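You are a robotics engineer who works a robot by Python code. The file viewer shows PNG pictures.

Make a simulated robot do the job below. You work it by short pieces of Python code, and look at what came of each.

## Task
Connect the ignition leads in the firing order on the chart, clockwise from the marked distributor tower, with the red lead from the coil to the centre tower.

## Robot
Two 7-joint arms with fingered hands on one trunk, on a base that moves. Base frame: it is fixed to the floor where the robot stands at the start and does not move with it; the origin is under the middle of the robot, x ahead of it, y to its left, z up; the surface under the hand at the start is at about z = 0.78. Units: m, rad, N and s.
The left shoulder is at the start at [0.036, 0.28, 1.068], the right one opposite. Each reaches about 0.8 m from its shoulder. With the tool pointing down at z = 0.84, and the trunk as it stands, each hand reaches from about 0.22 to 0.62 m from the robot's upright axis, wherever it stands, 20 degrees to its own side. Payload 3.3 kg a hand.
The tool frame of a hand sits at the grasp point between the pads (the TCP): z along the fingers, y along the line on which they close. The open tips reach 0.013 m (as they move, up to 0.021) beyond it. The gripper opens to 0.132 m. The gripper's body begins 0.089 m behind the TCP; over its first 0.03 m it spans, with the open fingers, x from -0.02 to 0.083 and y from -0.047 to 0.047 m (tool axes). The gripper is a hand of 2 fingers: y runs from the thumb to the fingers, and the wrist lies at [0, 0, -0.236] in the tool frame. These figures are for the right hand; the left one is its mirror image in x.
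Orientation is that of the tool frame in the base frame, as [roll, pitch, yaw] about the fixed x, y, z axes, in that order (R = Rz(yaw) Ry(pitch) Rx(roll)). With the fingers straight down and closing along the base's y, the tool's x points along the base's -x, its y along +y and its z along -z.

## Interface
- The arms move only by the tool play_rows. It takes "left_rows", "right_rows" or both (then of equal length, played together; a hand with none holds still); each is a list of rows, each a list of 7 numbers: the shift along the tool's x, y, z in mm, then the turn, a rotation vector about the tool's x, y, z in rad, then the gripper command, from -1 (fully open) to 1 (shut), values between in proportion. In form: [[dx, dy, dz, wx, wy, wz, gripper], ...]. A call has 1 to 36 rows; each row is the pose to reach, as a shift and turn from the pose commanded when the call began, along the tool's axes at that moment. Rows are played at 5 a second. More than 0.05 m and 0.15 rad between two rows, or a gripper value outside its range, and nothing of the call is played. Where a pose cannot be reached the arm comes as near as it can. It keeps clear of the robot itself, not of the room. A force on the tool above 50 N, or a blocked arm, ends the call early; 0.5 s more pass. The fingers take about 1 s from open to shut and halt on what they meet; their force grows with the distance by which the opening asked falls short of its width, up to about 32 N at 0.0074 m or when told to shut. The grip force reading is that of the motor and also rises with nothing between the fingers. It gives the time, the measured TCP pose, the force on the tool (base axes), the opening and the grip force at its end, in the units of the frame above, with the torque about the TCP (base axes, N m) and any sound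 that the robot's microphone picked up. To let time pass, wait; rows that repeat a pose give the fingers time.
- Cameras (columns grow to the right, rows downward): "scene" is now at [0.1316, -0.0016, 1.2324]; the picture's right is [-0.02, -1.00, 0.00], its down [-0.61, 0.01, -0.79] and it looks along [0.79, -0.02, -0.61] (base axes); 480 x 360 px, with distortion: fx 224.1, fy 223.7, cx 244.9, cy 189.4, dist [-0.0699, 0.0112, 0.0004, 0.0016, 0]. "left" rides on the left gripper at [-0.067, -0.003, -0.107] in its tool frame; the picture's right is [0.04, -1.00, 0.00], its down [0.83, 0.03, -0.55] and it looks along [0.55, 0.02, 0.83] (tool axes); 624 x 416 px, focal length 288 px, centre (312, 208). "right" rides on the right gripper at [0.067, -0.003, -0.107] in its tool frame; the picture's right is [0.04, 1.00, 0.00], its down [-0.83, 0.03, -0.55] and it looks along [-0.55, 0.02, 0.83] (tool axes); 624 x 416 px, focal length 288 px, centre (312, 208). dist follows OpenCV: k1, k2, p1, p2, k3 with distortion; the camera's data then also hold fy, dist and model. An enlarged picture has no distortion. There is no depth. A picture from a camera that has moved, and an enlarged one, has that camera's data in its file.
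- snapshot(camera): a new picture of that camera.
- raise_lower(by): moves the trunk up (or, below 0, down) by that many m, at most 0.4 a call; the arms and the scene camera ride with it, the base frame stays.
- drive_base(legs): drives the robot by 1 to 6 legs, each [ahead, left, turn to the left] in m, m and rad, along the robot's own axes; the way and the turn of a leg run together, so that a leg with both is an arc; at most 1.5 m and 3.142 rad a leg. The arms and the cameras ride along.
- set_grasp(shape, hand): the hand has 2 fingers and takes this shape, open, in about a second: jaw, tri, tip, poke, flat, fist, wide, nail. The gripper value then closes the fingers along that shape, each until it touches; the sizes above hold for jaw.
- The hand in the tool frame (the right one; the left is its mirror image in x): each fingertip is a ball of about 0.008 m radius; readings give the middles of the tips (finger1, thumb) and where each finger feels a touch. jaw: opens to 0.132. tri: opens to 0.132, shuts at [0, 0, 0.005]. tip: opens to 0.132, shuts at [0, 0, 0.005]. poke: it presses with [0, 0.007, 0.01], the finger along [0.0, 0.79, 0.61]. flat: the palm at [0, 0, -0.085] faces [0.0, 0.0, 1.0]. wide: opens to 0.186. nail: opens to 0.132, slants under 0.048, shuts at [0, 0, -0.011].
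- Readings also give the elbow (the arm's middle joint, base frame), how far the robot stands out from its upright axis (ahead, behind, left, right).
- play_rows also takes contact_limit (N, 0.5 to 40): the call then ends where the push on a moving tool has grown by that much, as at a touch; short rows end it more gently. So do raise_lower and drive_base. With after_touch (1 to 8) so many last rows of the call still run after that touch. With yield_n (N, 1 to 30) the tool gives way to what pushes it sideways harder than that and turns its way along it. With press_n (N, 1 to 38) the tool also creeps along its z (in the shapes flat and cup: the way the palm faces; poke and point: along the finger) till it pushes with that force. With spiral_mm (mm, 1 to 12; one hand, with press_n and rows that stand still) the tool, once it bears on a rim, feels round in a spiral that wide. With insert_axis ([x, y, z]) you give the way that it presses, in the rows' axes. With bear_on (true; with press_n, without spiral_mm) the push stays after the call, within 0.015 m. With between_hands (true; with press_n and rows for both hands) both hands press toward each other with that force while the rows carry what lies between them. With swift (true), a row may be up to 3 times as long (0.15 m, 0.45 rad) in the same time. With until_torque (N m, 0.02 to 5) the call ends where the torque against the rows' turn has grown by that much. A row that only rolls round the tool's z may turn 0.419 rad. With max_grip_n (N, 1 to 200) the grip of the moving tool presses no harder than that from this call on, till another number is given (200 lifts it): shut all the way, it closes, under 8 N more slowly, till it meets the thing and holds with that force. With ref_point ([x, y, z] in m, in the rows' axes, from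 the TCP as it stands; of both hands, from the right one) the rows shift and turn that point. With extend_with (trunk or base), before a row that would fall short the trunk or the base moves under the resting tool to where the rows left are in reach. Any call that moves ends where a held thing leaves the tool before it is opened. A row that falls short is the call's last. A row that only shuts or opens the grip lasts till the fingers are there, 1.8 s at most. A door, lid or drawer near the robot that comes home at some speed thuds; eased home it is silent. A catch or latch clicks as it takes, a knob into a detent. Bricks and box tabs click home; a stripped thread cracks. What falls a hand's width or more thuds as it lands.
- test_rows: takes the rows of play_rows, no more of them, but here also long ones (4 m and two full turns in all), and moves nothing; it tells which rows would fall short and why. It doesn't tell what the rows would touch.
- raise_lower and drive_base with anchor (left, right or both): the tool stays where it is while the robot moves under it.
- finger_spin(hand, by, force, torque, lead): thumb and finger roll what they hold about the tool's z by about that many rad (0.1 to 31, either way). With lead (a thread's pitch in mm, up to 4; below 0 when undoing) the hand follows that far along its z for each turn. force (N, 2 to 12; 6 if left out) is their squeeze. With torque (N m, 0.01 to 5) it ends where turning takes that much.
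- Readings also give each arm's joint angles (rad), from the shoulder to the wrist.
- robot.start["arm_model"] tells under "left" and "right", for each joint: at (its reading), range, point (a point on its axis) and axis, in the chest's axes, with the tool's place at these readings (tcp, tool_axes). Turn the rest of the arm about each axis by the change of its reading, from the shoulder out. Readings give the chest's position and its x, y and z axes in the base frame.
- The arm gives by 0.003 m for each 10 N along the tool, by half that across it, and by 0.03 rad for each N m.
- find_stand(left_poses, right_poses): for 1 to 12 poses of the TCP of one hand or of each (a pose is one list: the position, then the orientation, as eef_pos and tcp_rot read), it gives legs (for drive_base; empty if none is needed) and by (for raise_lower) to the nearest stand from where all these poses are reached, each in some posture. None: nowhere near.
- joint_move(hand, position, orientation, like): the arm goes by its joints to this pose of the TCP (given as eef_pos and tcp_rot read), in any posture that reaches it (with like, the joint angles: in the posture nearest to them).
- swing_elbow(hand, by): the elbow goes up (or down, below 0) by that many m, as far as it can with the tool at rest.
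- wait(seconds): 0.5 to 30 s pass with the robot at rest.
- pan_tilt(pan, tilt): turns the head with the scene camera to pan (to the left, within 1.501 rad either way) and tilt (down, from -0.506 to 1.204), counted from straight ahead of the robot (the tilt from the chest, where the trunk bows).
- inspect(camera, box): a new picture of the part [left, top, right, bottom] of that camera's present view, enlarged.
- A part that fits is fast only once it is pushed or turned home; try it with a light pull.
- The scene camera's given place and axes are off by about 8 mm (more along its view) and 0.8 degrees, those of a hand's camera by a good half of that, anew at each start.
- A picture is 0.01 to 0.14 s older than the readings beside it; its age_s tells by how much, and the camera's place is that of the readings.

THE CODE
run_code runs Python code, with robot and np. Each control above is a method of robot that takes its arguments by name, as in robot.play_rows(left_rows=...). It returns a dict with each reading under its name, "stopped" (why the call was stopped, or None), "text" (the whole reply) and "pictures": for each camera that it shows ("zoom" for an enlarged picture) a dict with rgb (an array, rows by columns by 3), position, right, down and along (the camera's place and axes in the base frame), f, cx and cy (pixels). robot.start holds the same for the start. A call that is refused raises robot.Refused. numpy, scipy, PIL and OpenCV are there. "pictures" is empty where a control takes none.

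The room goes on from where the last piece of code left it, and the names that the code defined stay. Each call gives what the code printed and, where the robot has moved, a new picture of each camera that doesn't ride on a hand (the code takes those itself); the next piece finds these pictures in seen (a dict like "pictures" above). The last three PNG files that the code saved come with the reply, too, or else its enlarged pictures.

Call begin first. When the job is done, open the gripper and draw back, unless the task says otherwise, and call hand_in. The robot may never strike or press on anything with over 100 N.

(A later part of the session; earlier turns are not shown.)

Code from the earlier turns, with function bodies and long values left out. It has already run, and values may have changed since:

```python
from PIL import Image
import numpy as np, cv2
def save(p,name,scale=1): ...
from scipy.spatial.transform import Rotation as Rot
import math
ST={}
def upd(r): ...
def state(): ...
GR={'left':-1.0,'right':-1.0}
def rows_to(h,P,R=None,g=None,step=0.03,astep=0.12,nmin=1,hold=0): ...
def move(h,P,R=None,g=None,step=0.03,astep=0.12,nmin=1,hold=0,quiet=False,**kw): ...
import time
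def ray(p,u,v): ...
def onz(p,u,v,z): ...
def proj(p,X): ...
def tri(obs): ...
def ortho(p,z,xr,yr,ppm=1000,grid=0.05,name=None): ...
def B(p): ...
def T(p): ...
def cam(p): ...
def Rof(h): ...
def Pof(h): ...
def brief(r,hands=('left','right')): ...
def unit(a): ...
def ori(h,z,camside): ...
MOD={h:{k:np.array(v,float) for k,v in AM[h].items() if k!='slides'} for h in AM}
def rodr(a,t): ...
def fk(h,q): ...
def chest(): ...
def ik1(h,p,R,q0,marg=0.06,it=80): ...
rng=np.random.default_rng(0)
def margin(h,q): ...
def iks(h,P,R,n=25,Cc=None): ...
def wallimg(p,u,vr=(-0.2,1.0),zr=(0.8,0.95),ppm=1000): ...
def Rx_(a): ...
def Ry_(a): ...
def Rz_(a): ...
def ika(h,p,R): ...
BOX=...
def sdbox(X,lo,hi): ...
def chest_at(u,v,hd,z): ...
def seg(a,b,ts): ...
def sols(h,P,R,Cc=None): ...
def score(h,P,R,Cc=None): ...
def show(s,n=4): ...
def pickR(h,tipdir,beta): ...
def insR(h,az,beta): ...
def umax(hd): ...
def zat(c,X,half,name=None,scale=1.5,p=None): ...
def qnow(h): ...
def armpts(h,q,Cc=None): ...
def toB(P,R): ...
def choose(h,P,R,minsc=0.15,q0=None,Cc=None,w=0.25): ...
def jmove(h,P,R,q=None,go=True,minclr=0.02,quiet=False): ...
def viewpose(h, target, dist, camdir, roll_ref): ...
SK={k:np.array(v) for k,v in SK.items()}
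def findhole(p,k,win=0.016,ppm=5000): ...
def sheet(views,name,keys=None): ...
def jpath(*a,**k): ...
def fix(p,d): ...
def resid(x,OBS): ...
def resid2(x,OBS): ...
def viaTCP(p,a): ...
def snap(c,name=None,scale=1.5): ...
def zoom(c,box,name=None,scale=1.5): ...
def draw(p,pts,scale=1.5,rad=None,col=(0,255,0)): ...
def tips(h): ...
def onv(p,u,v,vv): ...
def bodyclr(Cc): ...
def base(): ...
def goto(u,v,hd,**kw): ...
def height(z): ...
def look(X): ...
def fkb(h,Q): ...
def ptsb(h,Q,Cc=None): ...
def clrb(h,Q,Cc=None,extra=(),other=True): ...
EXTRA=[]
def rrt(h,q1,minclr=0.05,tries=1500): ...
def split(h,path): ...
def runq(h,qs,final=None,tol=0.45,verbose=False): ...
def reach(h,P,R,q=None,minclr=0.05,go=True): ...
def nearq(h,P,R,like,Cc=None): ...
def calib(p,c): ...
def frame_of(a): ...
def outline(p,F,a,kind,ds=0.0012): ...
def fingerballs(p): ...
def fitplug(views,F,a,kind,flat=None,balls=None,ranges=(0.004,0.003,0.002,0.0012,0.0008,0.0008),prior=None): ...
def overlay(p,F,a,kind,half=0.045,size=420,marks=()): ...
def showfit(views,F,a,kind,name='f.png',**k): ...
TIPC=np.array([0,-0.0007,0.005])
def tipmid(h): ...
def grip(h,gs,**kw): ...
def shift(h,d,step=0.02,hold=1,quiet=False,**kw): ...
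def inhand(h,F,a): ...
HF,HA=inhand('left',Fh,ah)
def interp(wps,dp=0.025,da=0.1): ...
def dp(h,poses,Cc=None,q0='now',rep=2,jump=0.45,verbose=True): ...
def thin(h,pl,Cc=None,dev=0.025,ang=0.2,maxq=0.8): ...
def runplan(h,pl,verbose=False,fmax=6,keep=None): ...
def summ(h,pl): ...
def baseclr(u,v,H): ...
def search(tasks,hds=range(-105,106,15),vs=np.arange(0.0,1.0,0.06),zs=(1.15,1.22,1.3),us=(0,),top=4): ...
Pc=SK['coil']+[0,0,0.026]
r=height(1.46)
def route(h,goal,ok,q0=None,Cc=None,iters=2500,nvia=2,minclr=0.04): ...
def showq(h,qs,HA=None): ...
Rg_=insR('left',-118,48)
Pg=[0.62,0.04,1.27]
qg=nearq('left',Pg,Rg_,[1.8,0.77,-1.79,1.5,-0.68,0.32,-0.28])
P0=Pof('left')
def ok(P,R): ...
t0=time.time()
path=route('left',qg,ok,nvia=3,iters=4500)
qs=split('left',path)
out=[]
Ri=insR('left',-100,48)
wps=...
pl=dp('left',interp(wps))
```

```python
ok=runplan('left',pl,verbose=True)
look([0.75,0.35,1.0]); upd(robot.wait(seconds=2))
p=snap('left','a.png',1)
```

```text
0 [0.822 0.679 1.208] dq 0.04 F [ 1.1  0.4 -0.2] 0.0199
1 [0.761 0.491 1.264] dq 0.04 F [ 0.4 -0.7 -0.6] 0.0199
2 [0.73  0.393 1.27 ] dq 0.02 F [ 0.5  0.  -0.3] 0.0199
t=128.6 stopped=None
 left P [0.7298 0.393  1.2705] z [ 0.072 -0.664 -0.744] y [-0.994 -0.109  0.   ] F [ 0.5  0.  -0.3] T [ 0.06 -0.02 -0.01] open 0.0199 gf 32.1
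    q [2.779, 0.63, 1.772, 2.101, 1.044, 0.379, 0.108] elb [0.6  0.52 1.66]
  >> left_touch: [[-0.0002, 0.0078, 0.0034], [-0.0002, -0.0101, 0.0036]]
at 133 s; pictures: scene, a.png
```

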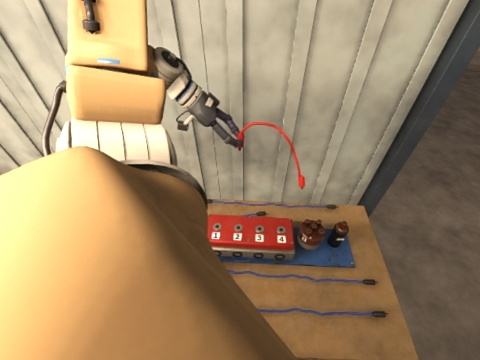

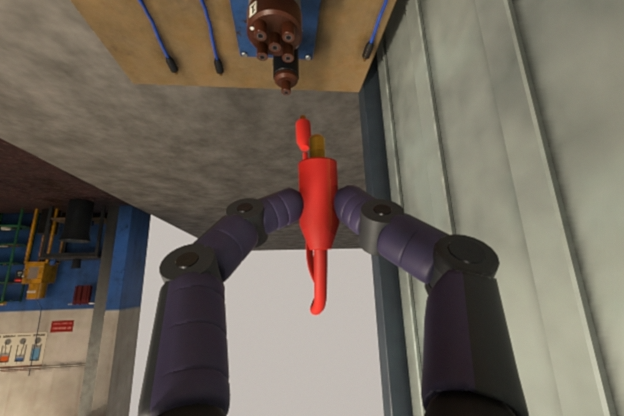

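```python
goto(0.15,0.13,-75); height(1.27); look([0.72,-0.03,0.98]); state(); print(Pof('left'),qnow('left'))
Ri=insR('left',-100,48)
pl=dp('left',interp([(Pof('left'),Rof('left')),(Pc+[0,0,0.04],Ri)])); summ('left',pl)
```

```text
base [  0.157   0.127 -74.458] stopped None
chest 1.2719 None
[0.72507445 0.00350563 1.08      ] [2.517 0.609 1.695 2.075 1.372 0.312 0.148]
cost 1.25 minsc 0.11 endsc 0.36 q0 [2.77 0.63 1.77 2.09 1.07 0.38 0.12] qend [ 2.52  0.85  1.91  2.05  1.11  0.2  -0.04] segs 1
at 145 s; pictures: scene
```

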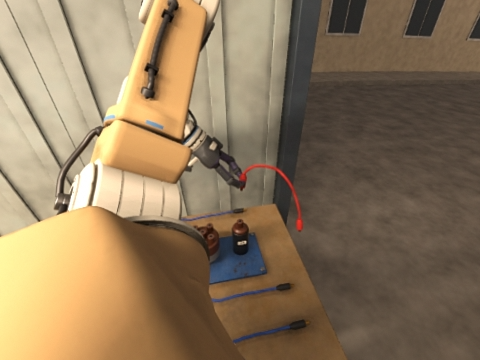

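```python
def alignR(R,HA,target=(0,0,-1)):
    a=R@HA; t=unit(target); w=np.cross(a,t); s=np.linalg.norm(w)
    return R if s<1e-9 else Rot.from_rotvec(w/s*math.atan2(s,a@t)).as_matrix()@R
def hoverpose(k,R,hgt):
    R=alignR(R,HA); return SK[k]+[0,0,hgt]-R@HF,R
P,R=hoverpose('coil',Ri,0.035)
pl=dp('left',interp([(Pof('left'),Rof('left')),(P,R)])); summ('left',pl); runplan('left',pl); upd(robot.wait(seconds=1.5))
def measure(h,k,kind,use_scene=True,name='f.png'):
    global HF,HA
    state(); F=Pof(h)+Rof(h)@HF; a=Rof(h)@HA; mid=(F+SK[k])/2+[0,0,0.008]
    ph=zat(h,mid,190); views=[ph]
    oh,_=findhole(ph,k); print('hole by hand cam',None if oh is None else ((oh[0]-SK[k]).round(4),round(float(oh[2]),2)))
    if use_scene:
        ps=zat('scene',mid,40); os_,_=findhole(ps,k); print('hole by scene',None if os_ is None else ((os_[0]-SK[k]).round(4),round(float(os_[2]),2)))
        if os_ is not None and os_[2]>0.7: ps['position']=ps['position']-(os_[0]-SK[k])
        views.append(ps)
    balls=fingerballs(ph)
    F1,a1,q1=fitplug([ph],F,a,kind); print('hand only',(F1-SK[k]).round(4),a1.round(3),q1)
    if use_scene:
        F2,a2,q2=fitplug([ps],F1,a1,kind,balls=balls,prior=lambda Fx,ax:np.r_[((Fx-F1)@ps['along'])*3000,((ax-a1)@ps['along'])*100]); print('scene only',(F2-SK[k]).round(4),a2.round(3),q2)
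        F1,a1,q1=fitplug(views,(F1+F2)/2,a1+a2,kind,balls=balls,ranges=(0.003,0.002,0.0012,0.0008)); print('both',(F1-SK[k]).round(4),a1.round(3),q1)
    HF,HA=inhand(h,F1,a1)
    showfit(views,F1,a1,kind,name,half=0.05,marks=[SK[k]])
    return F1,a1,views
F,a,vs=measure('left','coil','pin')
```

```text
cost 1.25 minsc 0.04 endsc 0.15 q0 [2.77 0.63 1.77 2.09 1.07 0.38 0.12] qend [ 2.81  0.93  1.87  2.06  0.82  0.25 -0.12] segs 1
t=148.6 stopped=None
 left P [0.7181 0.0182 0.9884] z [-0.118 -0.653 -0.748] y [-0.985  0.174  0.004] F [0.7 0.2 0.3] T [ 0.06 -0.    0.01] open 0.0199 gf 32.4
    q [2.78, 0.92, 1.861, 2.068, 0.866, 0.253, -0.117] elb [0.69 0.19 1.41]
  >> left_touch: [[0.0, 0.007, 0.003], [-0.0004, -0.0102, 0.0027]]
hole by hand cam (array([-0.0001,  0.    ,  0.    ]), 0.83)
hole by scene (array([ 0.0003, -0.0001,  0.    ]), 0.83)
hand only [0.0009 0.0045 0.0345] [ 0.032  0.195 -0.98 ] 0.98
scene only [0.0021 0.0069 0.0353] [ 0.014  0.145 -0.989] 1.0
both [0.0013 0.0072 0.036 ] [ 0.025  0.149 -0.988] 0.79
in hand: F [-15.5  -0.9  16.8] axis [-0.768 -0.003  0.64 ] beta 39.8 tips at s=-21.3 off [-0.4 -0.1 -0.4]
at 151 s; pictures: scene, f.png
```

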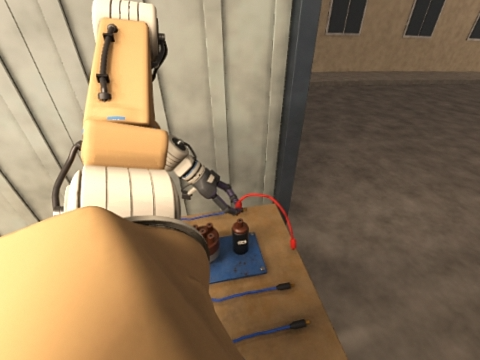

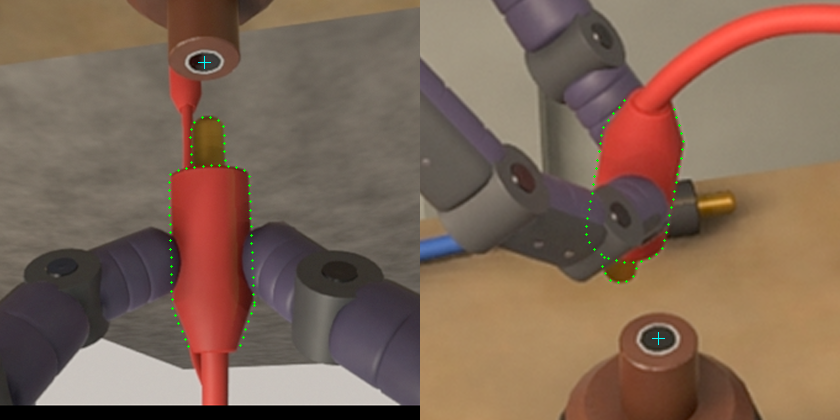

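```python
upd(robot.wait(seconds=6))
F,a,vs=measure('left','coil','pin',name='tmp.jpg')
```

```text
hole by hand cam (array([-0.0001,  0.    ,  0.    ]), 0.81)
hole by scene (array([-0.    ,  0.0001,  0.    ]), 0.83)
hand only [0.0009 0.0048 0.0345] [ 0.034  0.217 -0.976] 0.98
scene only [0.0022 0.0071 0.0354] [ 0.01   0.151 -0.989] 1.0
both [0.0013 0.0073 0.036 ] [ 0.026  0.153 -0.988] 0.79
in hand: F [-15.6  -0.9  16.7] axis [-0.771 -0.003  0.637] beta 39.6 tips at s=-21.2 off [-0.3 -0.1 -0.4]
at 158 s; pictures: scene, 199_zoom.png, 201_zoom.png
```

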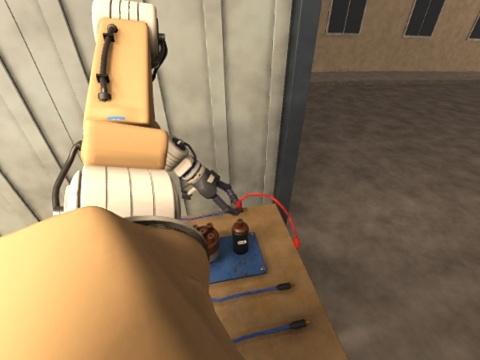

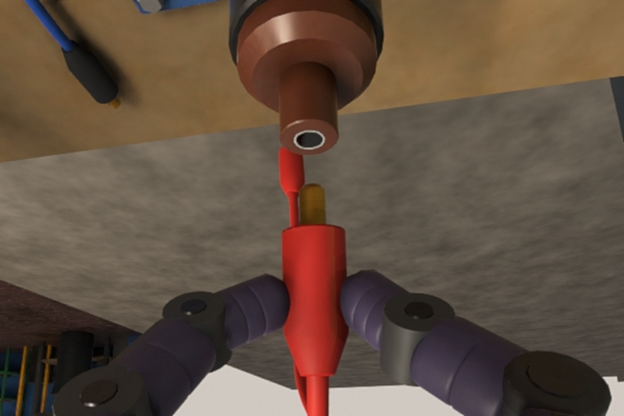

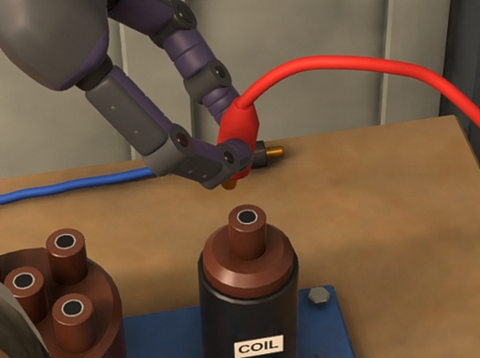

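```python
P,R=hoverpose('coil',Rof('left'),0.019)
r=move('left',P,R,step=0.005,astep=0.04,hold=2)
F,a,vs=measure('left','coil','pin')
```

```text
t=159.3 stopped=None
 left P [0.7174 0.0148 0.9711] z [-0.132 -0.761 -0.636] y [-0.985  0.17   0.   ] F [0.2 0.3 0. ] T [ 0.04 -0.01 -0.01] open 0.0199 gf 31.7
    q [2.667, 1.103, 1.873, 1.957, 1.077, 0.25, -0.166] elb [0.71 0.2  1.36]
  >> left_touch: [[-0.0003, 0.0075, 0.0022], [-0.0002, -0.009, 0.003]]
  >> left joints allow a turn about the tool's z of: [2.793, -3.142]
hole by hand cam (array([-0.0006,  0.0008,  0.    ]), 0.7)
hole by scene (array([-0.0001,  0.    ,  0.    ]), 0.76)
hand only [-0.0002 -0.0025  0.0177] [ 0.021  0.065 -0.998] 0.96
scene only [ 0.001  -0.0007  0.0187] [ 0.008  0.018 -1.   ] 0.89
both [ 0.0002 -0.0003  0.0187] [ 0.028  0.026 -0.999] 0.8
in hand: F [-15.5  -1.1  17.1] axis [-0.791 -0.024  0.611] beta 37.7 tips at s=-21.4 off [-1.  -0.3 -1.3]
at 161 s; pictures: scene, f.png
```

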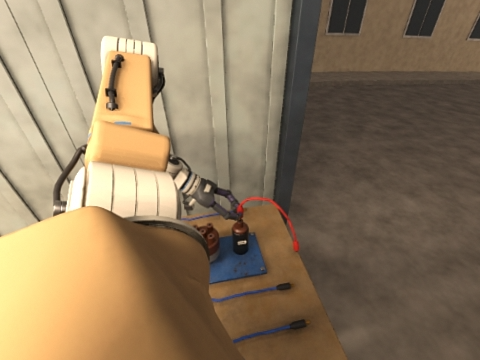

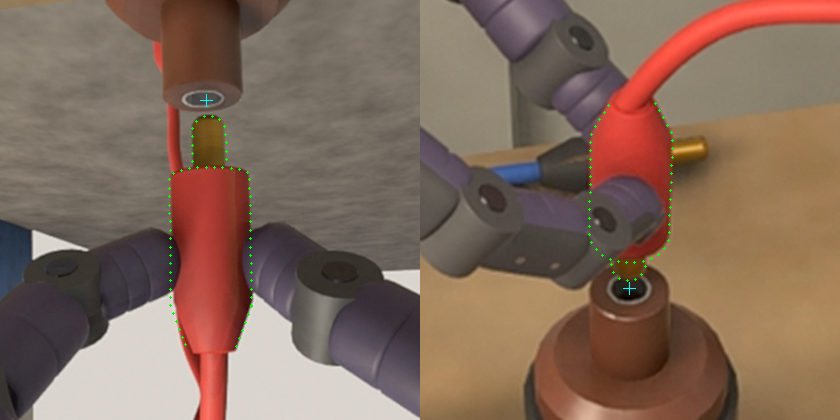

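```python
def depth(h,k): return ((Pof(h)+Rof(h)@HF-SK[k])*1000).round(1)
r=shift('left',[-0.0009,0.0003,0],quiet=True)
r=shift('left',[0,0,-0.019],step=0.001,contact_limit=6,hold=0); print(depth('left','coil'))
```

```text
t=165.8 stopped=stopped in row 17 (left hand): the force on the tool changed by as much as was asked; the commanded pose now lies on the row's line, as far along as the tool got
 left P [0.7164 0.0143 0.9586] z [-0.128 -0.761 -0.636] y [-0.986  0.167 -0.002] F [ 1.8 -1.6  0.3] T [ 0.01 -0.05 -0.01] open 0.0199 gf 32.0
    q [2.628, 1.138, 1.911, 1.941, 1.073, 0.23, -0.185] elb [0.71 0.2  1.35]
  >> left_touch: [[0.0, 0.0075, 0.0029], [-0.0003, -0.0112, 0.0031]]
  >> left joints allow a turn about the tool's z of: [2.793, -3.142]
  >> stopped in row 17 (left hand): the force on the tool changed by as much as was asked; the commanded pose now lies on the row's line, as far along as the tool got
[-0.8 -0.8  6. ]
at 166 s; pictures: scene
```

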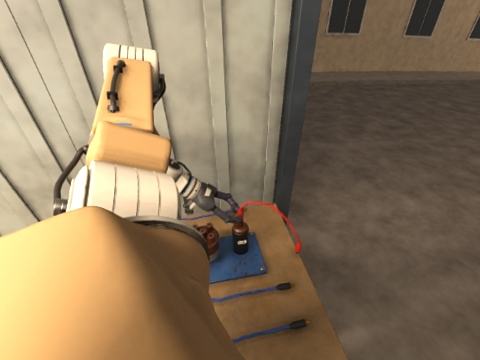

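```python
r=shift('left',[0,0,-0.012],step=0.001,contact_limit=18,hold=0); print(depth('left','coil'))
r=state(); print(T(r['left_mean force']).round(1))
ph=zat('left',SK['coil']+[0,0,0.015],110); ps=zat('scene',SK['coil']+[0,0,0.015],40)
def side(ps_,name,hgt=360): Image.fromarray(np.hstack([cv2.resize(np.asarray(p['rgb'] if isinstance(p,dict) else p),(int(hgt*(p['rgb'] if isinstance(p,dict) else p).shape[1]/(p['rgb'] if isinstance(p,dict) else p).shape[0]),hgt),interpolation=cv2.INTER_AREA) for p in ps_])).save(name)
side([ph,ps],'a.png')
```

```text
t=168.9 stopped=None
 left P [0.7159 0.0143 0.9519] z [-0.13  -0.765 -0.631] y [-0.985  0.171 -0.005] F [ 2.1  0.9 14.2] T [ 0.03 -0.05  0.03] open 0.0205 gf 32.1
    q [2.621, 1.169, 1.93, 1.916, 1.065, 0.232, -0.192] elb [0.72 0.21 1.34]
  >> left_touch: [[-0.0006, 0.008, 0.0033], [0.0001, -0.0102, 0.0028]]
  >> left joints allow a turn about the tool's z of: [2.793, -3.142]
  >> heard: snap
[-1.3 -0.9 -0.7]
[ 2.5  1.3 13.9]
at 170 s; pictures: scene, a.png
```

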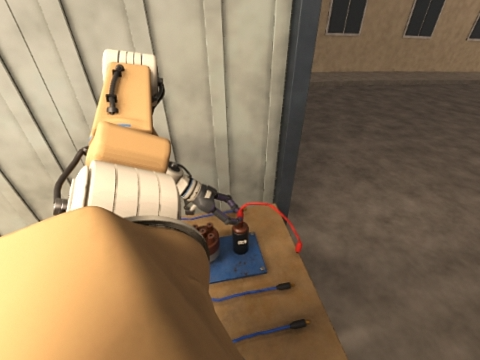

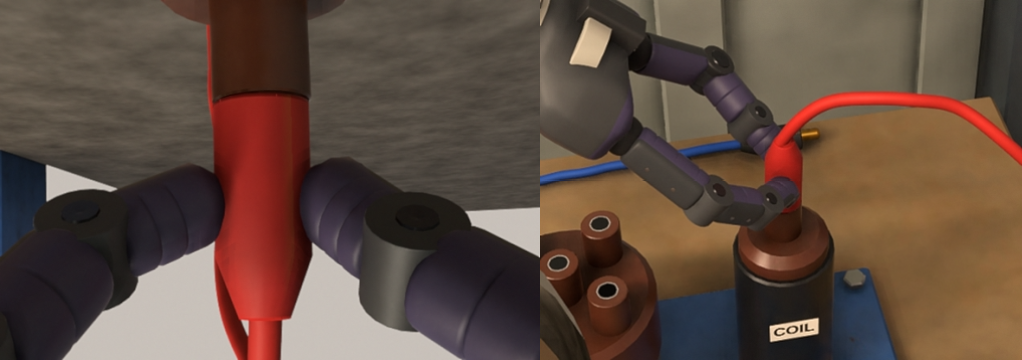

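```python
def meanF(h): r=upd(robot.wait(seconds=0.8)); return T(r[h+'_mean force'])
def relax(h,fz=0.0,n=4):
    for i in range(n):
        Fm=meanF(h); e=Fm-[0,0,fz]
        if np.abs(e).max()<0.8: break
        shift(h,np.clip(e*[0.00015,0.00015,0.00024],-0.005,0.005),step=0.002,quiet=True)
    return Fm
print(relax('left').round(1),depth('left','coil'))
print(relax('left',-3).round(1),depth('left','coil'))
print(relax('left',0.5).round(1),depth('left','coil'))
r=grip('left',[0.75,0.65,0.55,0.45,0.45]); brief(r,('left',))
r=shift('left',-0.04*Rof('left')[:,2]+[0,0,0.01],step=0.01); upd(robot.wait(seconds=2))
ph=zat('left',SK['coil']+[0,0,0.015],150); ps=zat('scene',SK['coil']+[0,-0.08,0.0],70); side([ph,ps],'a.png')
```

```text
[-0.1 -1.   2.2] [-0.7  0.9 -0.3]
[ 0.9  1.9 -2.6] [-0.5  0.1  1.3]
[ 0.8 -0.1  1.2] [-0.9 -0.1 -1. ]
t=188.4 stopped=None
 left P [0.7165 0.0152 0.9525] z [-0.13  -0.762 -0.635] y [-0.986  0.167  0.   ] F [0.1 1.2 0.9] T [0.01 0.02 0.01] open 0.0362 gf 0.0
    q [2.621, 1.161, 1.927, 1.92, 1.063, 0.234, -0.185] elb [0.71 0.21 1.34]
  >> left joints allow a turn about the tool's z of: [2.793, -3.142]
t=189.9 stopped=None
 left P [0.7229 0.0441 0.9876] z [-0.131 -0.761 -0.636] y [-0.986  0.169  0.   ] F [ 0.7 -0.7 -0.2] T [-0.01  0.01  0.  ] open 0.0363 gf 0.1
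    q [2.653, 1.077, 1.73, 1.937, 1.236, 0.307, -0.145] elb [0.71 0.2  1.37]
  >> left joints allow a turn about the tool's z of: [2.793, -3.142]
at 192 s; pictures: scene, a.png
```

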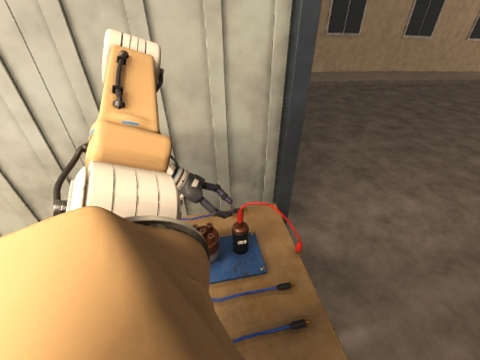

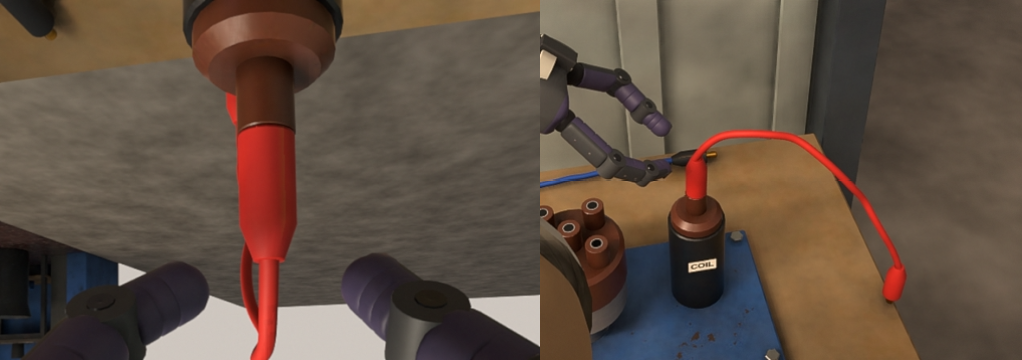

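```python
BOX['coilboot']=([0.705,-0.02,0.9],[0.73,0.025,1.02]); BOX['redarch']=([0.67,-0.17,0.85],[0.73,0.0,1.02])
def via_ins(h,tipdir,beta,az,bins=None):
    # orientations from the pick to the insertion: pitch and yaw run together
    az0=math.degrees(math.atan2(-tipdir[1],-tipdir[0])); d=(az-az0+180)%360-180; R0=pickR(h,tipdir,beta)
    ax=unit(np.cross(unit(tipdir),[0,0,-1])); tot=90+(beta-(bins if bins is not None else beta))
    return lambda tp,ty=None: Rz_(math.radians(d*(tp if ty is None else ty)))@Rot.from_rotvec(ax*math.radians(tot*tp)).as_matrix()@R0
def carry_search(h,wps,hds,vs,zs,us=(0,),top=6,q0=None):
    poses=interp(wps,0.04,0.16); out=[]
    for hd in hds:
        H=math.radians(hd)
        for du in us:
            u=umax(H)-du
            for v in vs:
                if baseclr(u,v,H)<0.02: continue
                for z in zs:
                    Cc=chest_at(u,v,H,z)
                    if bodyclr(Cc)<0.025 or score(h,*poses[0],Cc)<0.1 or score(h,*poses[-1],Cc)<0.1: continue
                    pl=dp(h,poses,Cc,q0=q0,rep=1,jump=0.6,verbose=False)
                    if pl: out.append((round(float(pl['cost']),2),round(float(pl['sc'].min()),2),round(float(pl['sc'][0]),2),round(float(pl['sc'][-1]),2),hd,round(u,3),round(float(v),2),z,pl['q'][0].round(1).tolist(),pl['q'][-1].round(1).tolist()))
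    out.sort(key=lambda o:o[0]-3*min(o[1],0.3))
    for o in out[:top]: print(o)
    print(len(out),'stands'); return out
td=[0.15,-1,0]
for az in (20,45):
    f=via_ins('left',td,50,az,42)
    wps=[([0.854,0.312,0.795],f(0)),([0.86,0.29,0.90],f(0.1,0)),([0.85,0.2,1.02],f(0.5,0.3)),([0.76,0.15,1.04],f(1)),(SK['FL']+[0,0,0.025],f(1))]
    print(az); o=carry_search('left',wps,(-30,-45,-60,-75,-90),np.arange(0.1,0.6,0.07),(1.15,1.22,1.3),top=5)
```

```text
20
(1.42, 0.03, 0.03, 0.16, -90, 0.18, 0.59, 1.22, [2.9, 1.6, 1.9, 1.3, 0.7, 0.0, -2.9], [1.7, -0.2, 2.0, 1.1, 0.5, 0.9, -2.5])
(1.47, 0.02, 0.1, 0.17, -75, 0.159, 0.52, 1.3, [0.6, 0.4, 1.9, 0.8, -0.3, -1.3, -0.1], [1.0, 0.3, -0.7, 0.8, -0.4, -1.8, 0.7])
2 stands
45
(0.93, 0.15, 0.15, 0.28, -90, 0.18, 0.52, 1.15, [2.8, 1.4, 1.6, 1.5, 1.2, -0.0, -2.8], [1.9, -0.1, 2.1, 1.1, 0.8, 1.2, -2.2])
(1.0, 0.08, 0.16, 0.14, -75, 0.159, 0.45, 1.15, [2.3, 1.3, 2.3, 1.4, 1.0, 0.1, -2.8], [1.9, -0.3, 2.1, 1.0, 1.0, 1.2, -2.0])
(1.18, 0.08, 0.08, 0.2, -90, 0.18, 0.45, 1.3, [2.5, 2.1, 2.2, 0.8, 1.0, 0.3, -2.9], [1.5, -0.2, 2.0, 1.3, 0.7, 0.8, -2.1])
(1.58, 0.08, 0.12, 0.27, -75, 0.159, 0.45, 1.3, [0.7, 0.8, 2.4, 0.5, 1.0, -1.0, -1.6], [1.5, -0.1, 2.2, 0.6, 0.7, 1.3, -2.0])
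(2.18, 0.11, 0.11, 0.13, -90, 0.18, 0.38, 1.3, [2.5, 2.3, 2.4, 0.5, 1.1, 0.6, -2.8], [1.6, -0.3, 2.2, 1.7, 0.4, 0.6, -2.4])
5 stands
at 192 s; pictures: none, as the robot has not moved
```

```python
for az in (0,-25,-50):
    f=via_ins('left',td,48,az,42)
    wps=[([0.854,0.312,0.795],f(0)),([0.86,0.29,0.90],f(0.1,0.1)),([0.85,0.2,1.02],f(0.5,0.5)),([0.76,0.15,1.04],f(1)),(SK['FL']+[0,0,0.025],f(1))]
    print(az); o=carry_search('left',wps,(-15,-30,-45,-60,-75),np.arange(0.1,0.55,0.07),(1.1,1.15,1.22,1.3),top=4)
```

```text
0
(1.16, 0.03, 0.23, 0.16, -60, 0.145, 0.38, 1.3, [0.6, 0.4, 1.8, 0.6, -0.2, -1.3, -0.3], [0.6, 0.5, -0.8, 1.6, -0.3, -1.8, 0.3])
(1.31, 0.05, 0.24, 0.19, -75, 0.159, 0.52, 1.3, [0.7, 0.3, 1.9, 0.9, -0.1, -1.3, -0.3], [0.7, 0.5, -0.8, 1.3, -0.2, -1.8, 0.3])
2 stands
-25
(1.15, 0.07, 0.24, 0.48, -60, 0.145, 0.38, 1.3, [0.7, 0.4, 1.8, 0.6, -0.0, -1.3, -0.4], [0.4, 0.7, -0.8, 1.9, 0.1, -1.5, -0.3])
(1.26, 0.05, 0.26, 0.43, -75, 0.159, 0.52, 1.3, [0.7, 0.3, 1.9, 0.9, 0.0, -1.3, -0.4], [0.5, 0.7, -0.7, 1.7, -0.0, -1.6, -0.1])
(2.43, 0.02, 0.15, 0.14, -60, 0.145, 0.31, 1.3, [0.3, 1.0, -0.9, 0.5, -0.3, 0.8, 2.4], [1.7, 0.6, -2.4, 2.1, -1.3, -1.0, 2.2])
3 stands
-50
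(1.23, 0.08, 0.24, 0.24, -60, 0.145, 0.38, 1.3, [0.7, 0.4, 1.8, 0.6, 0.1, -1.3, -0.5], [0.1, -0.1, 0.4, 2.0, -0.1, -1.2, -1.7])
(1.36, 0.05, 0.26, 0.07, -75, 0.159, 0.52, 1.3, [0.7, 0.4, 1.9, 0.9, 0.2, -1.3, -0.6], [0.2, 0.2, 0.1, 1.8, 0.3, -1.2, -1.5])
(1.76, 0.06, 0.26, 0.1, -75, 0.159, 0.45, 1.22, [-0.5, 0.9, 0.6, 1.2, -0.9, 0.1, 2.1], [-0.8, 2.5, 0.0, 2.2, -0.4, -0.8, 1.5])
(2.0, 0.08, 0.26, 0.08, -75, 0.159, 0.38, 1.3, [-0.4, 0.9, 0.4, 0.7, -0.8, 0.5, 1.8], [-1.1, 2.1, -0.1, 2.2, 0.3, -1.1, 0.7])
5 stands
at 192 s; pictures: none, as the robot has not moved
```

```python
def fams(h,P,R,Cc,minsc=0.12,n=3):
    s=sols(h,P,R,Cc)
    if s is None: return []
    sh=[]
    for q,sc in zip(s['q'],s['sc']):
        if sc>minsc and all(np.abs(q-x[0]).max()>1.0 for x in sh): sh.append((q,sc))
    return [(q.round(1).tolist(),round(float(sc),2)) for q,sc in sh[:n]]
Pk=[0.854,0.312,0.795]
for hd,v,z in [(-30,0.25,1.1),(-45,0.25,1.15),(-45,0.4,1.15),(-60,0.2,1.15),(-60,0.35,1.15),(-75,0.2,1.15),(-75,0.35,1.15),(-90,0.3,1.15),(-90,0.45,1.15)]:
    H=math.radians(hd); Cc=chest_at(umax(H),v,H,z)
    print(hd,v,z,'pick',fams('left',Pk,pickR('left',td,48),Cc))
    for az in (45,0,-45): print('      ins',az,fams('left',SK['FL']+[0,0,0.025],insR('left',az,42),Cc))
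```

```text
-30 0.25 1.1 pick [([1.2, 0.2, 1.0, 0.6, 0.7, -1.6, -0.7], 0.26), ([1.5, 0.8, -1.7, 0.6, -0.8, 0.8, 2.4], 0.15)]
      ins 45 []
      ins 0 [([2.3, -0.1, -2.4, 1.6, -1.2, -0.0, 2.1], 0.21)]
      ins -45 [([2.2, 0.6, -2.1, 2.0, -0.8, -0.4, 1.0], 0.5), ([0.7, -0.1, -0.1, 2.0, 0.2, -1.8, -1.9], 0.16)]
-45 0.25 1.15 pick [([1.0, 0.5, 1.1, 0.7, 1.1, -1.7, -1.2], 0.26), ([0.9, 1.3, -1.2, 1.0, -0.7, 0.7, 2.4], 0.26)]
      ins 45 []
      ins 0 [([2.3, 0.1, -2.4, 2.0, -1.3, -0.2, 2.4], 0.12)]
      ins -45 [([-0.8, 2.2, 0.7, 2.3, -0.8, -0.6, 1.1], 0.25), ([0.5, -0.0, 0.2, 2.3, 0.2, -1.9, -2.0], 0.15), ([2.4, 1.0, -2.4, 2.3, -0.8, -0.6, 1.1], 0.13)]
-45 0.4 1.15 pick [([1.2, 0.2, 1.4, 0.6, 1.1, -1.3, -1.2], 0.2)]
      ins 45 []
      ins 0 []
      ins -45 [([2.0, 0.5, -2.1, 1.8, -0.9, -0.5, 1.2], 0.5), ([0.8, -0.1, 0.1, 1.7, -1.1, -1.6, -0.6], 0.32), ([0.8, 0.1, -0.6, 1.7, 1.2, -1.6, -2.2], 0.19)]
-60 0.2 1.15 pick [([-0.6, 1.2, 0.7, 0.8, -1.2, 0.6, 1.8], 0.26), ([1.8, 1.9, -2.4, 1.2, -0.3, 0.8, 2.5], 0.18), ([0.6, 1.6, -2.1, 0.9, 1.0, 0.7, -2.8], 0.16)]
      ins 45 []
      ins 0 []
      ins -45 []
-60 0.35 1.15 pick [([-0.8, 1.4, 0.3, 1.4, -0.3, 0.5, 2.7], 0.26), ([1.7, 1.6, -2.4, 1.4, -0.1, 0.5, 2.8], 0.16)]
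      ins 45 []
      ins 0 []
      ins -45 [([0.4, 0.0, 0.3, 2.3, -0.2, -1.8, -1.6], 0.16), ([-0.6, 2.4, 0.3, 2.3, -0.7, -0.6, 1.5], 0.13), ([0.6, 0.8, -0.6, 2.3, 1.2, -1.9, -1.7], 0.13)]
-75 0.2 1.15 pick [([2.0, 2.3, -2.0, 0.9, -1.2, 0.8, 1.7], 0.26), ([1.6, 2.2, -2.4, 1.2, -0.1, 1.0, 2.5], 0.18)]
      ins 45 []
      ins 0 []
      ins -45 []
-75 0.35 1.15 pick [([1.7, 2.1, -2.2, 1.5, -0.3, 0.5, 2.6], 0.26), ([-0.7, 0.8, 1.2, 1.3, -1.2, 0.2, 2.0], 0.19), ([2.7, 1.4, 1.7, 1.3, 1.2, 0.2, -2.8], 0.16)]
      ins 45 []
      ins 0 []
      ins -45 []
-90 0.3 1.15 pick []
      ins 45 []
      ins 0 []
      ins -45 []
-90 0.45 1.15 pick [([1.5, 2.3, -2.3, 1.7, 0.0, 0.4, 2.8], 0.24), ([-0.8, 0.5, 1.4, 1.5, -1.3, 0.0, 2.1], 0.17)]
      ins 45 [([2.1, -0.2, 2.4, 1.6, 0.0, 1.0, -2.8], 0.18)]
      ins 0 []
      ins -45 []
at 192 s; pictures: none, as the robot has not moved
```

```python
BOX['FLboot']=([0.71,0.138,0.9],[0.78,0.25,1.02])
tdD=[0,-1,0]; PkD=[0.911,-0.015,0.795]
for beta in (35,48):
  for az in (30,55,125,145):
    f=via_ins('left',tdD,beta,az,beta-6)
    wps=[(PkD,f(0)),([0.90,-0.015,0.90],f(0.1,0.0)),([0.86,0.03,1.03],f(0.5,0.4)),([0.76,0.09,1.04],f(1)),(SK['FR']+[0,0,0.025],f(1))]
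    print(beta,az); o=carry_search('left',wps,(-45,-60,-75,-90,-105),np.arange(0.05,0.55,0.06),(1.1,1.15,1.22),top=2)
del BOX['FLboot']
```

```text
35 30
0 stands
35 55
0 stands
35 125
(0.59, 0.11, 0.22, 0.11, -90, 0.18, 0.17, 1.15, [2.7, 1.4, 1.7, 1.1, 1.0, 0.3, -2.6], [2.1, 0.6, 2.1, 1.5, 0.3, 1.5, -2.0])
(0.66, 0.1, 0.19, 0.11, -90, 0.18, 0.17, 1.1, [2.8, 1.2, 1.6, 1.2, 1.2, 0.3, -2.5], [2.2, 0.5, 2.0, 1.6, 0.5, 1.6, -2.0])
6 stands
35 145
(0.89, 0.12, 0.24, 0.17, -90, 0.18, 0.17, 1.22, [2.4, 1.6, 2.2, 1.0, 0.8, 0.4, -2.8], [2.1, 1.0, 2.4, 1.3, 0.1, 1.6, -1.8])
1 stands
48 30
0 stands
48 55
0 stands
48 125
0 stands
48 145
0 stands
at 192 s; pictures: none, as the robot has not moved
```

```python
def scan(h,P,R,hds,vs,zs,us=(0,0.06),top=5):
    out=[]
    for hd in hds:
        H=math.radians(hd)
        for du in us:
            u=umax(H)-du
            for v in vs:
                if baseclr(u,v,H)<0.02: continue
                for z in zs:
                    Cc=chest_at(u,v,H,z)
                    if bodyclr(Cc)<0.025: continue
                    for q,sc in fams(h,P,R,Cc): out.append((sc,hd,round(u,2),round(float(v),2),z,q))
    out.sort(reverse=True); sh=[]
    for o in out:
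        if all(np.abs(np.array(o[-1])-s[-1]).max()>1.2 for s in sh): sh.append(o); print('  ',o)
        if len(sh)>=top: break
for az,b in ((20,42),(20,30),(40,42),(40,30)):
    print(az,b); scan('left',SK['FR']+[0,0,0.025],insR('left',az,b),range(-90,46,15),np.arange(-0.15,0.6,0.07),(1.1,1.2,1.3,1.4),top=4)
print('pick D'); scan('left',PkD,pickR('left',tdD,45),range(-105,-29,15),np.arange(0.03,0.5,0.05),(1.08,1.12,1.18,1.25),us=(0,))
```

```text
20 42
   (0.43, -15, 0.1, 0.06, 1.3, [1.0, 0.1, -1.1, 1.1, -0.8, -1.4, 0.7])
   (0.43, -15, 0.1, 0.06, 1.3, [0.9, 0.1, -1.1, 1.2, 0.4, -1.5, -0.4])
   (0.38, -90, 0.12, 0.55, 1.2, [1.6, -0.0, 1.7, 0.8, 1.0, 0.8, -2.2])
   (0.32, -45, 0.08, -0.01, 1.4, [0.1, 0.0, 0.1, 1.6, 1.1, -0.8, -1.7])
20 30
   (0.44, -15, 0.1, 0.06, 1.3, [1.1, 0.1, -1.5, 1.0, -0.8, -1.5, 0.9])
   (0.44, -15, 0.1, -0.01, 1.4, [0.8, 0.2, -1.5, 0.9, 0.6, -1.2, -0.2])
   (0.33, -90, 0.12, 0.55, 1.2, [1.5, -0.1, 1.7, 0.7, 0.9, 1.0, -2.2])
   (0.21, -60, 0.09, 0.06, 1.4, [-0.0, -0.0, 0.1, 1.6, 1.3, -0.5, -1.6])
40 42
   (0.13, -15, 0.1, 0.06, 1.3, [1.0, -0.1, -1.1, 0.6, 0.1, -1.5, 0.0])
   (0.13, -15, 0.1, -0.01, 1.3, [1.3, -0.1, -1.5, 0.5, -1.3, -1.0, 1.5])
   (0.13, -60, 0.09, 0.34, 1.2, [1.7, -0.2, 2.1, 0.6, 0.8, 1.2, -2.2])
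   (0.13, -60, 0.09, 0.13, 1.4, [0.6, -0.3, 0.7, 1.2, 1.3, -0.2, -1.7])
40 30
pick D
   (0.39, -60, 0.15, 0.13, 1.08, [1.6, 1.2, -1.8, 0.7, -0.7, 0.8, 2.5])
   (0.39, -75, 0.16, 0.18, 1.18, [0.3, 1.4, -0.8, 0.9, -0.4, 0.7, 2.6])
   (0.39, -75, 0.16, 0.18, 1.08, [-0.3, 1.4, 0.4, 1.0, -1.0, 0.5, 2.4])
   (0.39, -75, 0.16, 0.18, 1.08, [-0.7, 1.9, -0.7, 1.1, 0.8, 0.5, -2.6])
   (0.39, -90, 0.18, 0.33, 1.18, [0.9, 0.7, 1.6, 0.8, 0.8, -1.4, -0.8])
at 192 s; pictures: none, as the robot has not moved
```

```python
def dp2(h,items,q0=None,jump=0.5):
    L=[]
    for i,(P,R,Cc,tag) in enumerate(items):
        s=sols(h,P,R,Cc)
        if s is None or s['sc'][0]<0.03: return None
        m=s['sc']>0.03; L.append((i,s['q'][m],s['sc'][m]))
    pen=lambda sc:1.0*np.maximum(0,0.3-sc)**2
    cost=5*pen(L[0][2])+(0 if q0 is None else 5*((L[0][1]-q0)**2).sum(1)+1e3*(np.abs(L[0][1]-q0).max(1)>0.5)); back=[]
    for (i0,Q0,_),(i1,Q1,sc) in zip(L[:-1],L[1:]):
        D=Q1[:,None]-Q0[None]; c=cost[None]+(D**2).sum(-1)+1e3*(np.abs(D).max(-1)>jump); j=c.argmin(1); cost=c[np.arange(len(j)),j]+pen(sc); back.append(j)
        if cost.min()>=1e3: return None
    cost=cost+8*pen(L[-1][2]); j=cost.argmin(); idx=[j]
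    for b in back[::-1]: j=b[j]; idx.append(j)
    idx=idx[::-1]
    return dict(q=np.array([l[1][j] for l,j in zip(L,idx)]),sc=np.array([l[2][j] for l,j in zip(L,idx)]),pose=[it[:2] for it in items],tag=[it[3] for it in items],cost=cost.min())
def CC(st): return chest_at(st[0],st[1],math.radians(st[2]),st[3])
def stok(st):
    H=math.radians(st[2]); return st[0]<=umax(H)+0.004 and baseclr(st[0],st[1],H)>=0.02 and bodyclr(CC(st))>=0.025
def build(wA,s1,s2,wC):
    it=[(P,R,CC(s1),'A') for P,R in interp(wA,0.04,0.15)]
    s1=np.array(s1,float);s2=np.array(s2,float); M=wA[-1]
    sm=s1.copy(); sm[3]=s2[3]
    for a,b in ((s1,sm),(sm,s2)):
        n=int(np.ceil(np.abs((b-a)/[0.04,0.04,6,0.04]).max()))
        it+=[(np.array(M[0],float),M[1],CC(a+(b-a)*(i+1)/n),'B') for i in range(n)]
    it+=[(P,R,CC(s2),'C') for P,R in interp([M]+wC,0.04,0.15)]
    return it
def plan_carry(h,Pk,td,beta,k,az,bins,S1s,S2s,Mlo,Mhi,tyr=(0,1),secs=25,top=3,hgt=0.025,q0=None,dyaw=0):
    f=via_ins(h,td,beta,az,bins); Pk=np.array(Pk,float); Pi=SK[k]+[0,0,hgt]; t0=time.time(); res=[]; n=0
    S1s=[s for s in S1s if (q0 is not None or stok(s)) and score(h,Pk,f(0),CC(s))>0.14]; S2s=[s for s in S2s if stok(s) and score(h,Pi,f(1),CC(s))>0.25]
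    if not S1s or not S2s: print('no stands',len(S1s),len(S2s)); return []
    while time.time()-t0<secs:
        if res and rng.random()<0.5:
            e=res[rng.integers(min(3,len(res)))]; s1,s2,M,tp,ty=e['s1'],e['s2'],e['M'],e['tp'],e['ty']; u=rng.random()
            if u<0.2: s1=S1s[rng.integers(len(S1s))]
            elif u<0.4: s2=S2s[rng.integers(len(S2s))]
            else: M=np.clip(M+rng.normal(size=3)*0.025,Mlo,Mhi); tp=float(np.clip(tp+rng.normal()*0.15,0,1)); ty=float(np.clip(ty+rng.normal()*0.15,*tyr))
        else: s1=S1s[rng.integers(len(S1s))]; s2=S2s[rng.integers(len(S2s))]; M=rng.uniform(Mlo,Mhi); tp=rng.uniform(0,1); ty=rng.uniform(*tyr)
        if score(h,M,f(tp,ty),CC(s1))<0.05 or score(h,M,f(tp,ty),CC(s2))<0.05: continue
        L=Pk+[0,0,0.13]; Hv=Pi+[0,0,0.07]; n+=1
        wA=[(Pk,f(0)),(L,f(0)),((L+M)/2,f(tp/2,ty/2)),(M,f(tp,ty))]; wC=[((M+Hv)/2,f((1+tp)/2,(1+ty)/2)),(Hv,f(1)),(Pi,f(1))]
        pl=dp2(h,build(wA,s1,s2,wC),q0)
        if pl:
            pl.update(s1=s1,s2=s2,M=M,tp=tp,ty=ty,wA=wA,wC=wC); pl['J']=pl['cost']-3*min(pl['sc'].min(),0.25)+abs(s1[2]-s2[2])*0.005; res.append(pl); res.sort(key=lambda p:p['J']); res=res[:20]
    print('tried',n,'stands',len(S1s),len(S2s))
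    for e in res[:top]: print('J %.2f minsc %.2f end %.2f'%(e['J'],e['sc'].min(),e['sc'][-1]),np.round(e['s1'],2),np.round(e['s2'],2),e['M'].round(2),'tp %.2f ty %.2f'%(e['tp'],e['ty']),e['q'][0].round(1),e['q'][-1].round(1))
    return res
def stances(hds,vs,zs,us=(0,)): return [(round(umax(math.radians(hd))-du,3),round(float(v),3),hd,z) for hd in hds for v in vs for z in zs for du in us]
resC=plan_carry('left',Pk,td,48,'FL',-30,42,stances((-30,-45,-60),np.arange(0.15,0.42,0.05),(1.12,1.18)),stances((-30,-15),np.arange(0.05,0.3,0.05),(1.18,1.25,1.32),(0,0.05)),[0.74,0.12,1.02],[0.86,0.3,1.12])
```

```text
tried 231 stands 28 53
J 0.53 minsc 0.25 end 0.34 [  0.14   0.2  -30.     1.12] [  0.14   0.15 -30.     1.32] [0.74 0.24 1.02] tp 0.06 ty 0.14 [ 1.4  0.9 -2.   0.6 -0.4  1.   2.6] [ 1.5  0.8 -2.2  1.9 -0.3 -0.9  0.7]
J 0.53 minsc 0.26 end 0.34 [  0.14   0.2  -30.     1.12] [  0.14   0.15 -30.     1.32] [0.77 0.23 1.02] tp 0.11 ty 0.13 [ 1.4  0.9 -2.   0.6 -0.4  1.   2.6] [ 1.5  0.8 -2.2  1.9 -0.3 -0.9  0.7]
J 0.54 minsc 0.26 end 0.34 [  0.14   0.2  -30.     1.12] [  0.14   0.15 -30.     1.32] [0.76 0.22 1.02] tp 0.00 ty 0.16 [ 1.4  0.9 -2.   0.6 -0.4  1.   2.6] [ 1.5  0.8 -2.2  1.9 -0.3 -0.9  0.7]
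at 192 s; pictures: none, as the robot has not moved
```

```python
BOX['post']=([0.93,-0.45,0],[1.15,-0.22,3])
eC=resC[0]
r=shift('left',[0,0.03,0.05],quiet=True); height(1.33)
Rp=pickR('left',td,48); s1=eC['s1']
qh=nearq('left',[0.85,0.31,0.93],Rp,eC['q'][3],CC(s1)); print(qh.round(2))
path=rrt('left',qh,0.06); qs=split('left',path); showq('left',qs)
```

```text
chest 1.3297 None
[ 1.88  0.96 -2.04  0.84 -0.79  0.93  2.52]
[2.56 0.98 1.06 1.83 1.18 0.47 0.23] [0.73 0.35 1.08] z [-0.08 -0.1  -0.99]  [0.168, 0.148]
[2.46 0.98 0.62 1.69 0.9  0.53 0.56] [0.69 0.57 1.26] z [-0.18  0.61 -0.78]  [0.217, 0.146]
[2.36 0.97 0.17 1.55 0.62 0.6  0.89] [0.62 0.6  1.56] z [-0.38  0.91 -0.14]  [0.242, 0.142]
[ 2.27  0.97 -0.27  1.4   0.33  0.67  1.21] [0.56 0.4  1.82] z [-0.58  0.65  0.48]  [0.251, 0.138]
[ 2.17  0.97 -0.71  1.26  0.05  0.73  1.54] [0.54 0.07 1.88] z [-0.69  0.03  0.72]  [0.239, 0.135]
[ 2.08  0.97 -1.16  1.12 -0.23  0.8   1.87] [ 0.58 -0.22  1.73] z [-0.68 -0.57  0.46]  [0.185, 0.132]
[ 1.98  0.96 -1.6   0.98 -0.51  0.86  2.19] [ 0.65 -0.35  1.44] z [-0.57 -0.82 -0.1 ]  [0.107, 0.131]
[ 1.88  0.96 -2.04  0.84 -0.79  0.93  2.52] [ 0.74 -0.28  1.17] z [-0.43 -0.64 -0.64]  [0.076, 0.132]
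at 194 s; pictures: scene
```

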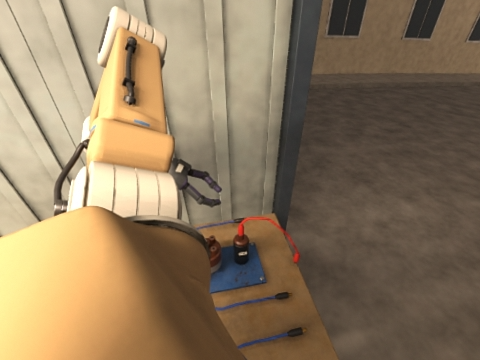

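```python
ok=runq('left',qs)
if ok:
    goto(0.145,0.2,-30); print(Pof('left')); height(1.13); look([0.8,0.25,0.8]); state(); brief(ST|{'text':''},('left',))
    p=snap('left','a.png',1)
```

```text
t=205.3 stopped=None
 left P [ 0.7389 -0.2835  1.1698] z [-0.427 -0.641 -0.638] y [ 0.81  -0.584  0.044] F [0.4 0.4 0.6] T [-0.08  0.07  0.  ] open 0.0362 gf 0.0
    q [1.845, 0.972, -1.939, 0.826, -0.888, 0.894, 2.438] elb [0.7  0.07 1.37]
base [  0.147   0.207 -30.855] stopped None
[0.85308394 0.30657313 1.1708    ]
chest 1.1323 None
t=214.2 stopped=None
 left P [0.8516 0.306  0.9718] z [ 0.13  -0.757 -0.641] y [0.99  0.136 0.04 ] F [-0.2  0.5 -0.1] T [-0.01  0.01  0.01] open 0.0362 gf 0.1
    q [1.763, 0.88, -1.559, 0.534, -1.328, 0.742, 2.03] elb [0.6  0.5  1.16]
  >>
at 214 s; pictures: scene, a.png
```

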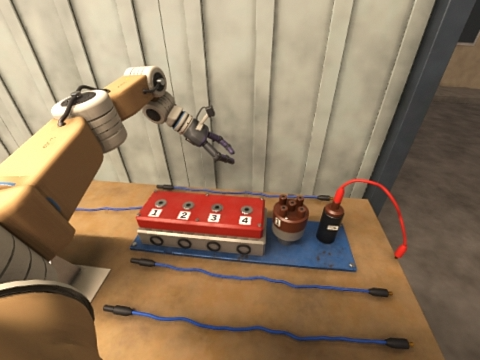

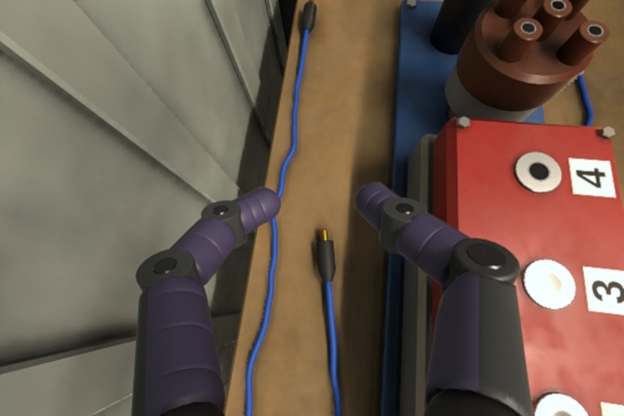

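```python
ZP=0.7898
def guess(p,uvF,uvR,z=ZP):
    F=onz(p,*uvF,z); return F,unit(F-onz(p,*uvR,z))
def locate(h,F,a,kind,half=130,flat=ZP):
    state(); p=zat(h,F-0.01*a,half); F,a,qq=fitplug([p],F,a,kind,flat=flat); print('plug',F.round(4),a.round(3),qq); return F,a,p
def glide(h,wps,**k):
    pl=dp(h,interp([(Pof(h),Rof(h))]+wps),jump=0.6); summ(h,pl)
    return pl is not None and runplan(h,pl,**k)
F,a=guess(p,(325,240),(328,281))
F,a,p1=locate('left',F,a,'pin',90)
Rg=pickR('left',[a[0],a[1],0],48); G=F-0.019*a
if glide('left',[(G-Rg@TIPC+[0,0,0.12],Rg),(G-Rg@TIPC+[0,0,0.04],Rg)]):
    F,a,p2=locate('left',F,a,'pin'); showfit([p1,p2],F,a,'pin')
```

```text
plug [0.8528 0.2919 0.7898] [ 0.18  -0.984  0.   ] 0.94
cost 0.16 minsc 0.16 endsc 0.28 q0 [ 1.79  0.87 -1.64  0.52 -1.31  0.8   2.04] qend [ 1.42  0.92 -1.55  0.63 -0.93  0.78  2.2 ] segs 1
t=216.0 stopped=None
 left P [0.8501 0.3149 0.8336] z [ 0.13  -0.731 -0.67 ] y [ 0.984  0.178 -0.003] F [0.  0.5 0.5] T [ 0.02 -0.02  0.01] open 0.0362 gf 0.0
    q [1.398, 0.909, -1.478, 0.611, -1.0, 0.742, 2.143] elb [0.59 0.51 1.09]
plug [0.8554 0.2914 0.7898] [ 0.177 -0.984  0.   ] 0.91
at 216 s; pictures: scene, f.png
```

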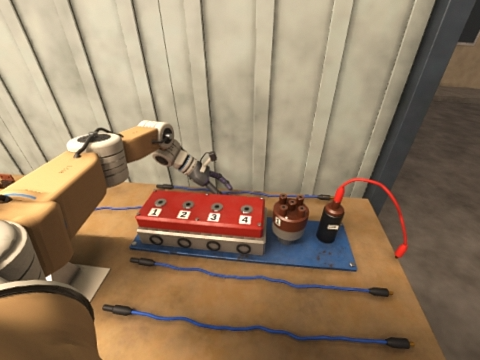

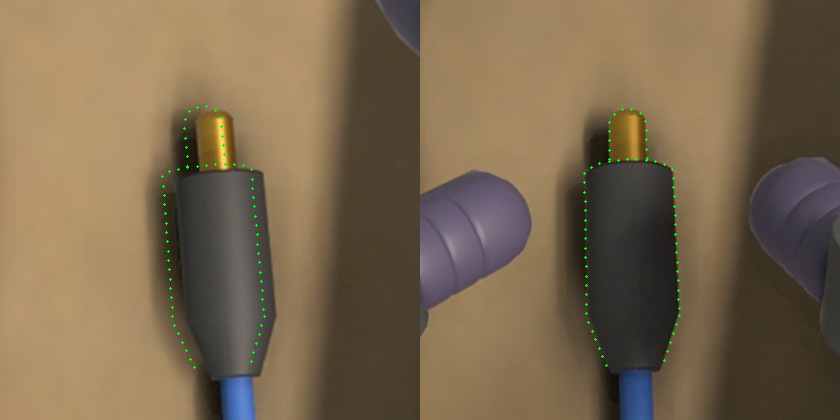

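```python
def tipprior(h,w=8):
    tm=tipmid(h)
    def pr(Fx,ax): d=tm-Fx; return np.repeat((d-(d@ax)*ax)*1000,w)
    return pr
def grab(h,F,a,beta,kind,s=0.019,lift=0.03,Rg=None):
    global HF,HA
    Rg=pickR(h,[a[0],a[1],0],beta) if Rg is None else Rg; G=F-s*a
    r=move(h,G-Rg@TIPC+[0,0,0.008],Rg,step=0.01,hold=1,contact_limit=4,quiet=True)
    if r['stopped']: brief(r,(h,)); return False
    r=move(h,Pof(h)+[0,0,-0.011],step=0.001,contact_limit=2.5,quiet=True); print('touch at',tipmid(h).round(4),'aim',G.round(4),bool(r['stopped']),r.get(h+'_touch'))
    if tipmid(h)[2]>0.7935: brief(r,(h,)); return False
    shift(h,[0,0,0.0006],quiet=True)
    r=grip(h,[g for g in (0.45,0.55,0.62,0.68,0.75) if g>GR[h]]+[1,1,1])
    r=shift(h,[0,0,lift],step=0.008); state()
    p=zat(h,Pof(h),170); F0=tipmid(h)+(s+0.002)*a
    Fh,ah,qq=fitplug([p],F0,a,kind,prior=tipprior(h)); print(qq); HF,HA=inhand(h,Fh,ah); showfit([p],Fh,ah,kind,half=0.05); return True
grab('left',F,a,48,'pin')
```

```text
touch at [0.851  0.3118 0.7898] aim [0.8521 0.3101 0.7898] True [None, [0.005, -0.0299, 0.0145]]
t=225.5 stopped=None
 left P [0.8491 0.315  0.8254] z [ 0.138 -0.728 -0.671] y [0.983 0.181 0.006] F [-0.1  1.  -0.8] T [-0.02 -0.03  0.01] open 0.0223 gf 32.0
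    q [1.379, 0.892, -1.468, 0.581, -0.995, 0.744, 2.122] elb [0.59 0.51 1.08]
  >> left_touch: [[0.0, 0.0072, 0.0019], [0.0004, -0.0095, 0.0032]]
  >> left joints allow a turn about the tool's z of: [6.109, -1.047]
0.84
in hand: F [-12.9  -1.6  16.9] axis [-0.667  0.023  0.745] beta 48.1 tips at s=-20.1 off [-0.  -0.2 -0. ]
at 226 s; pictures: scene, f.png
```

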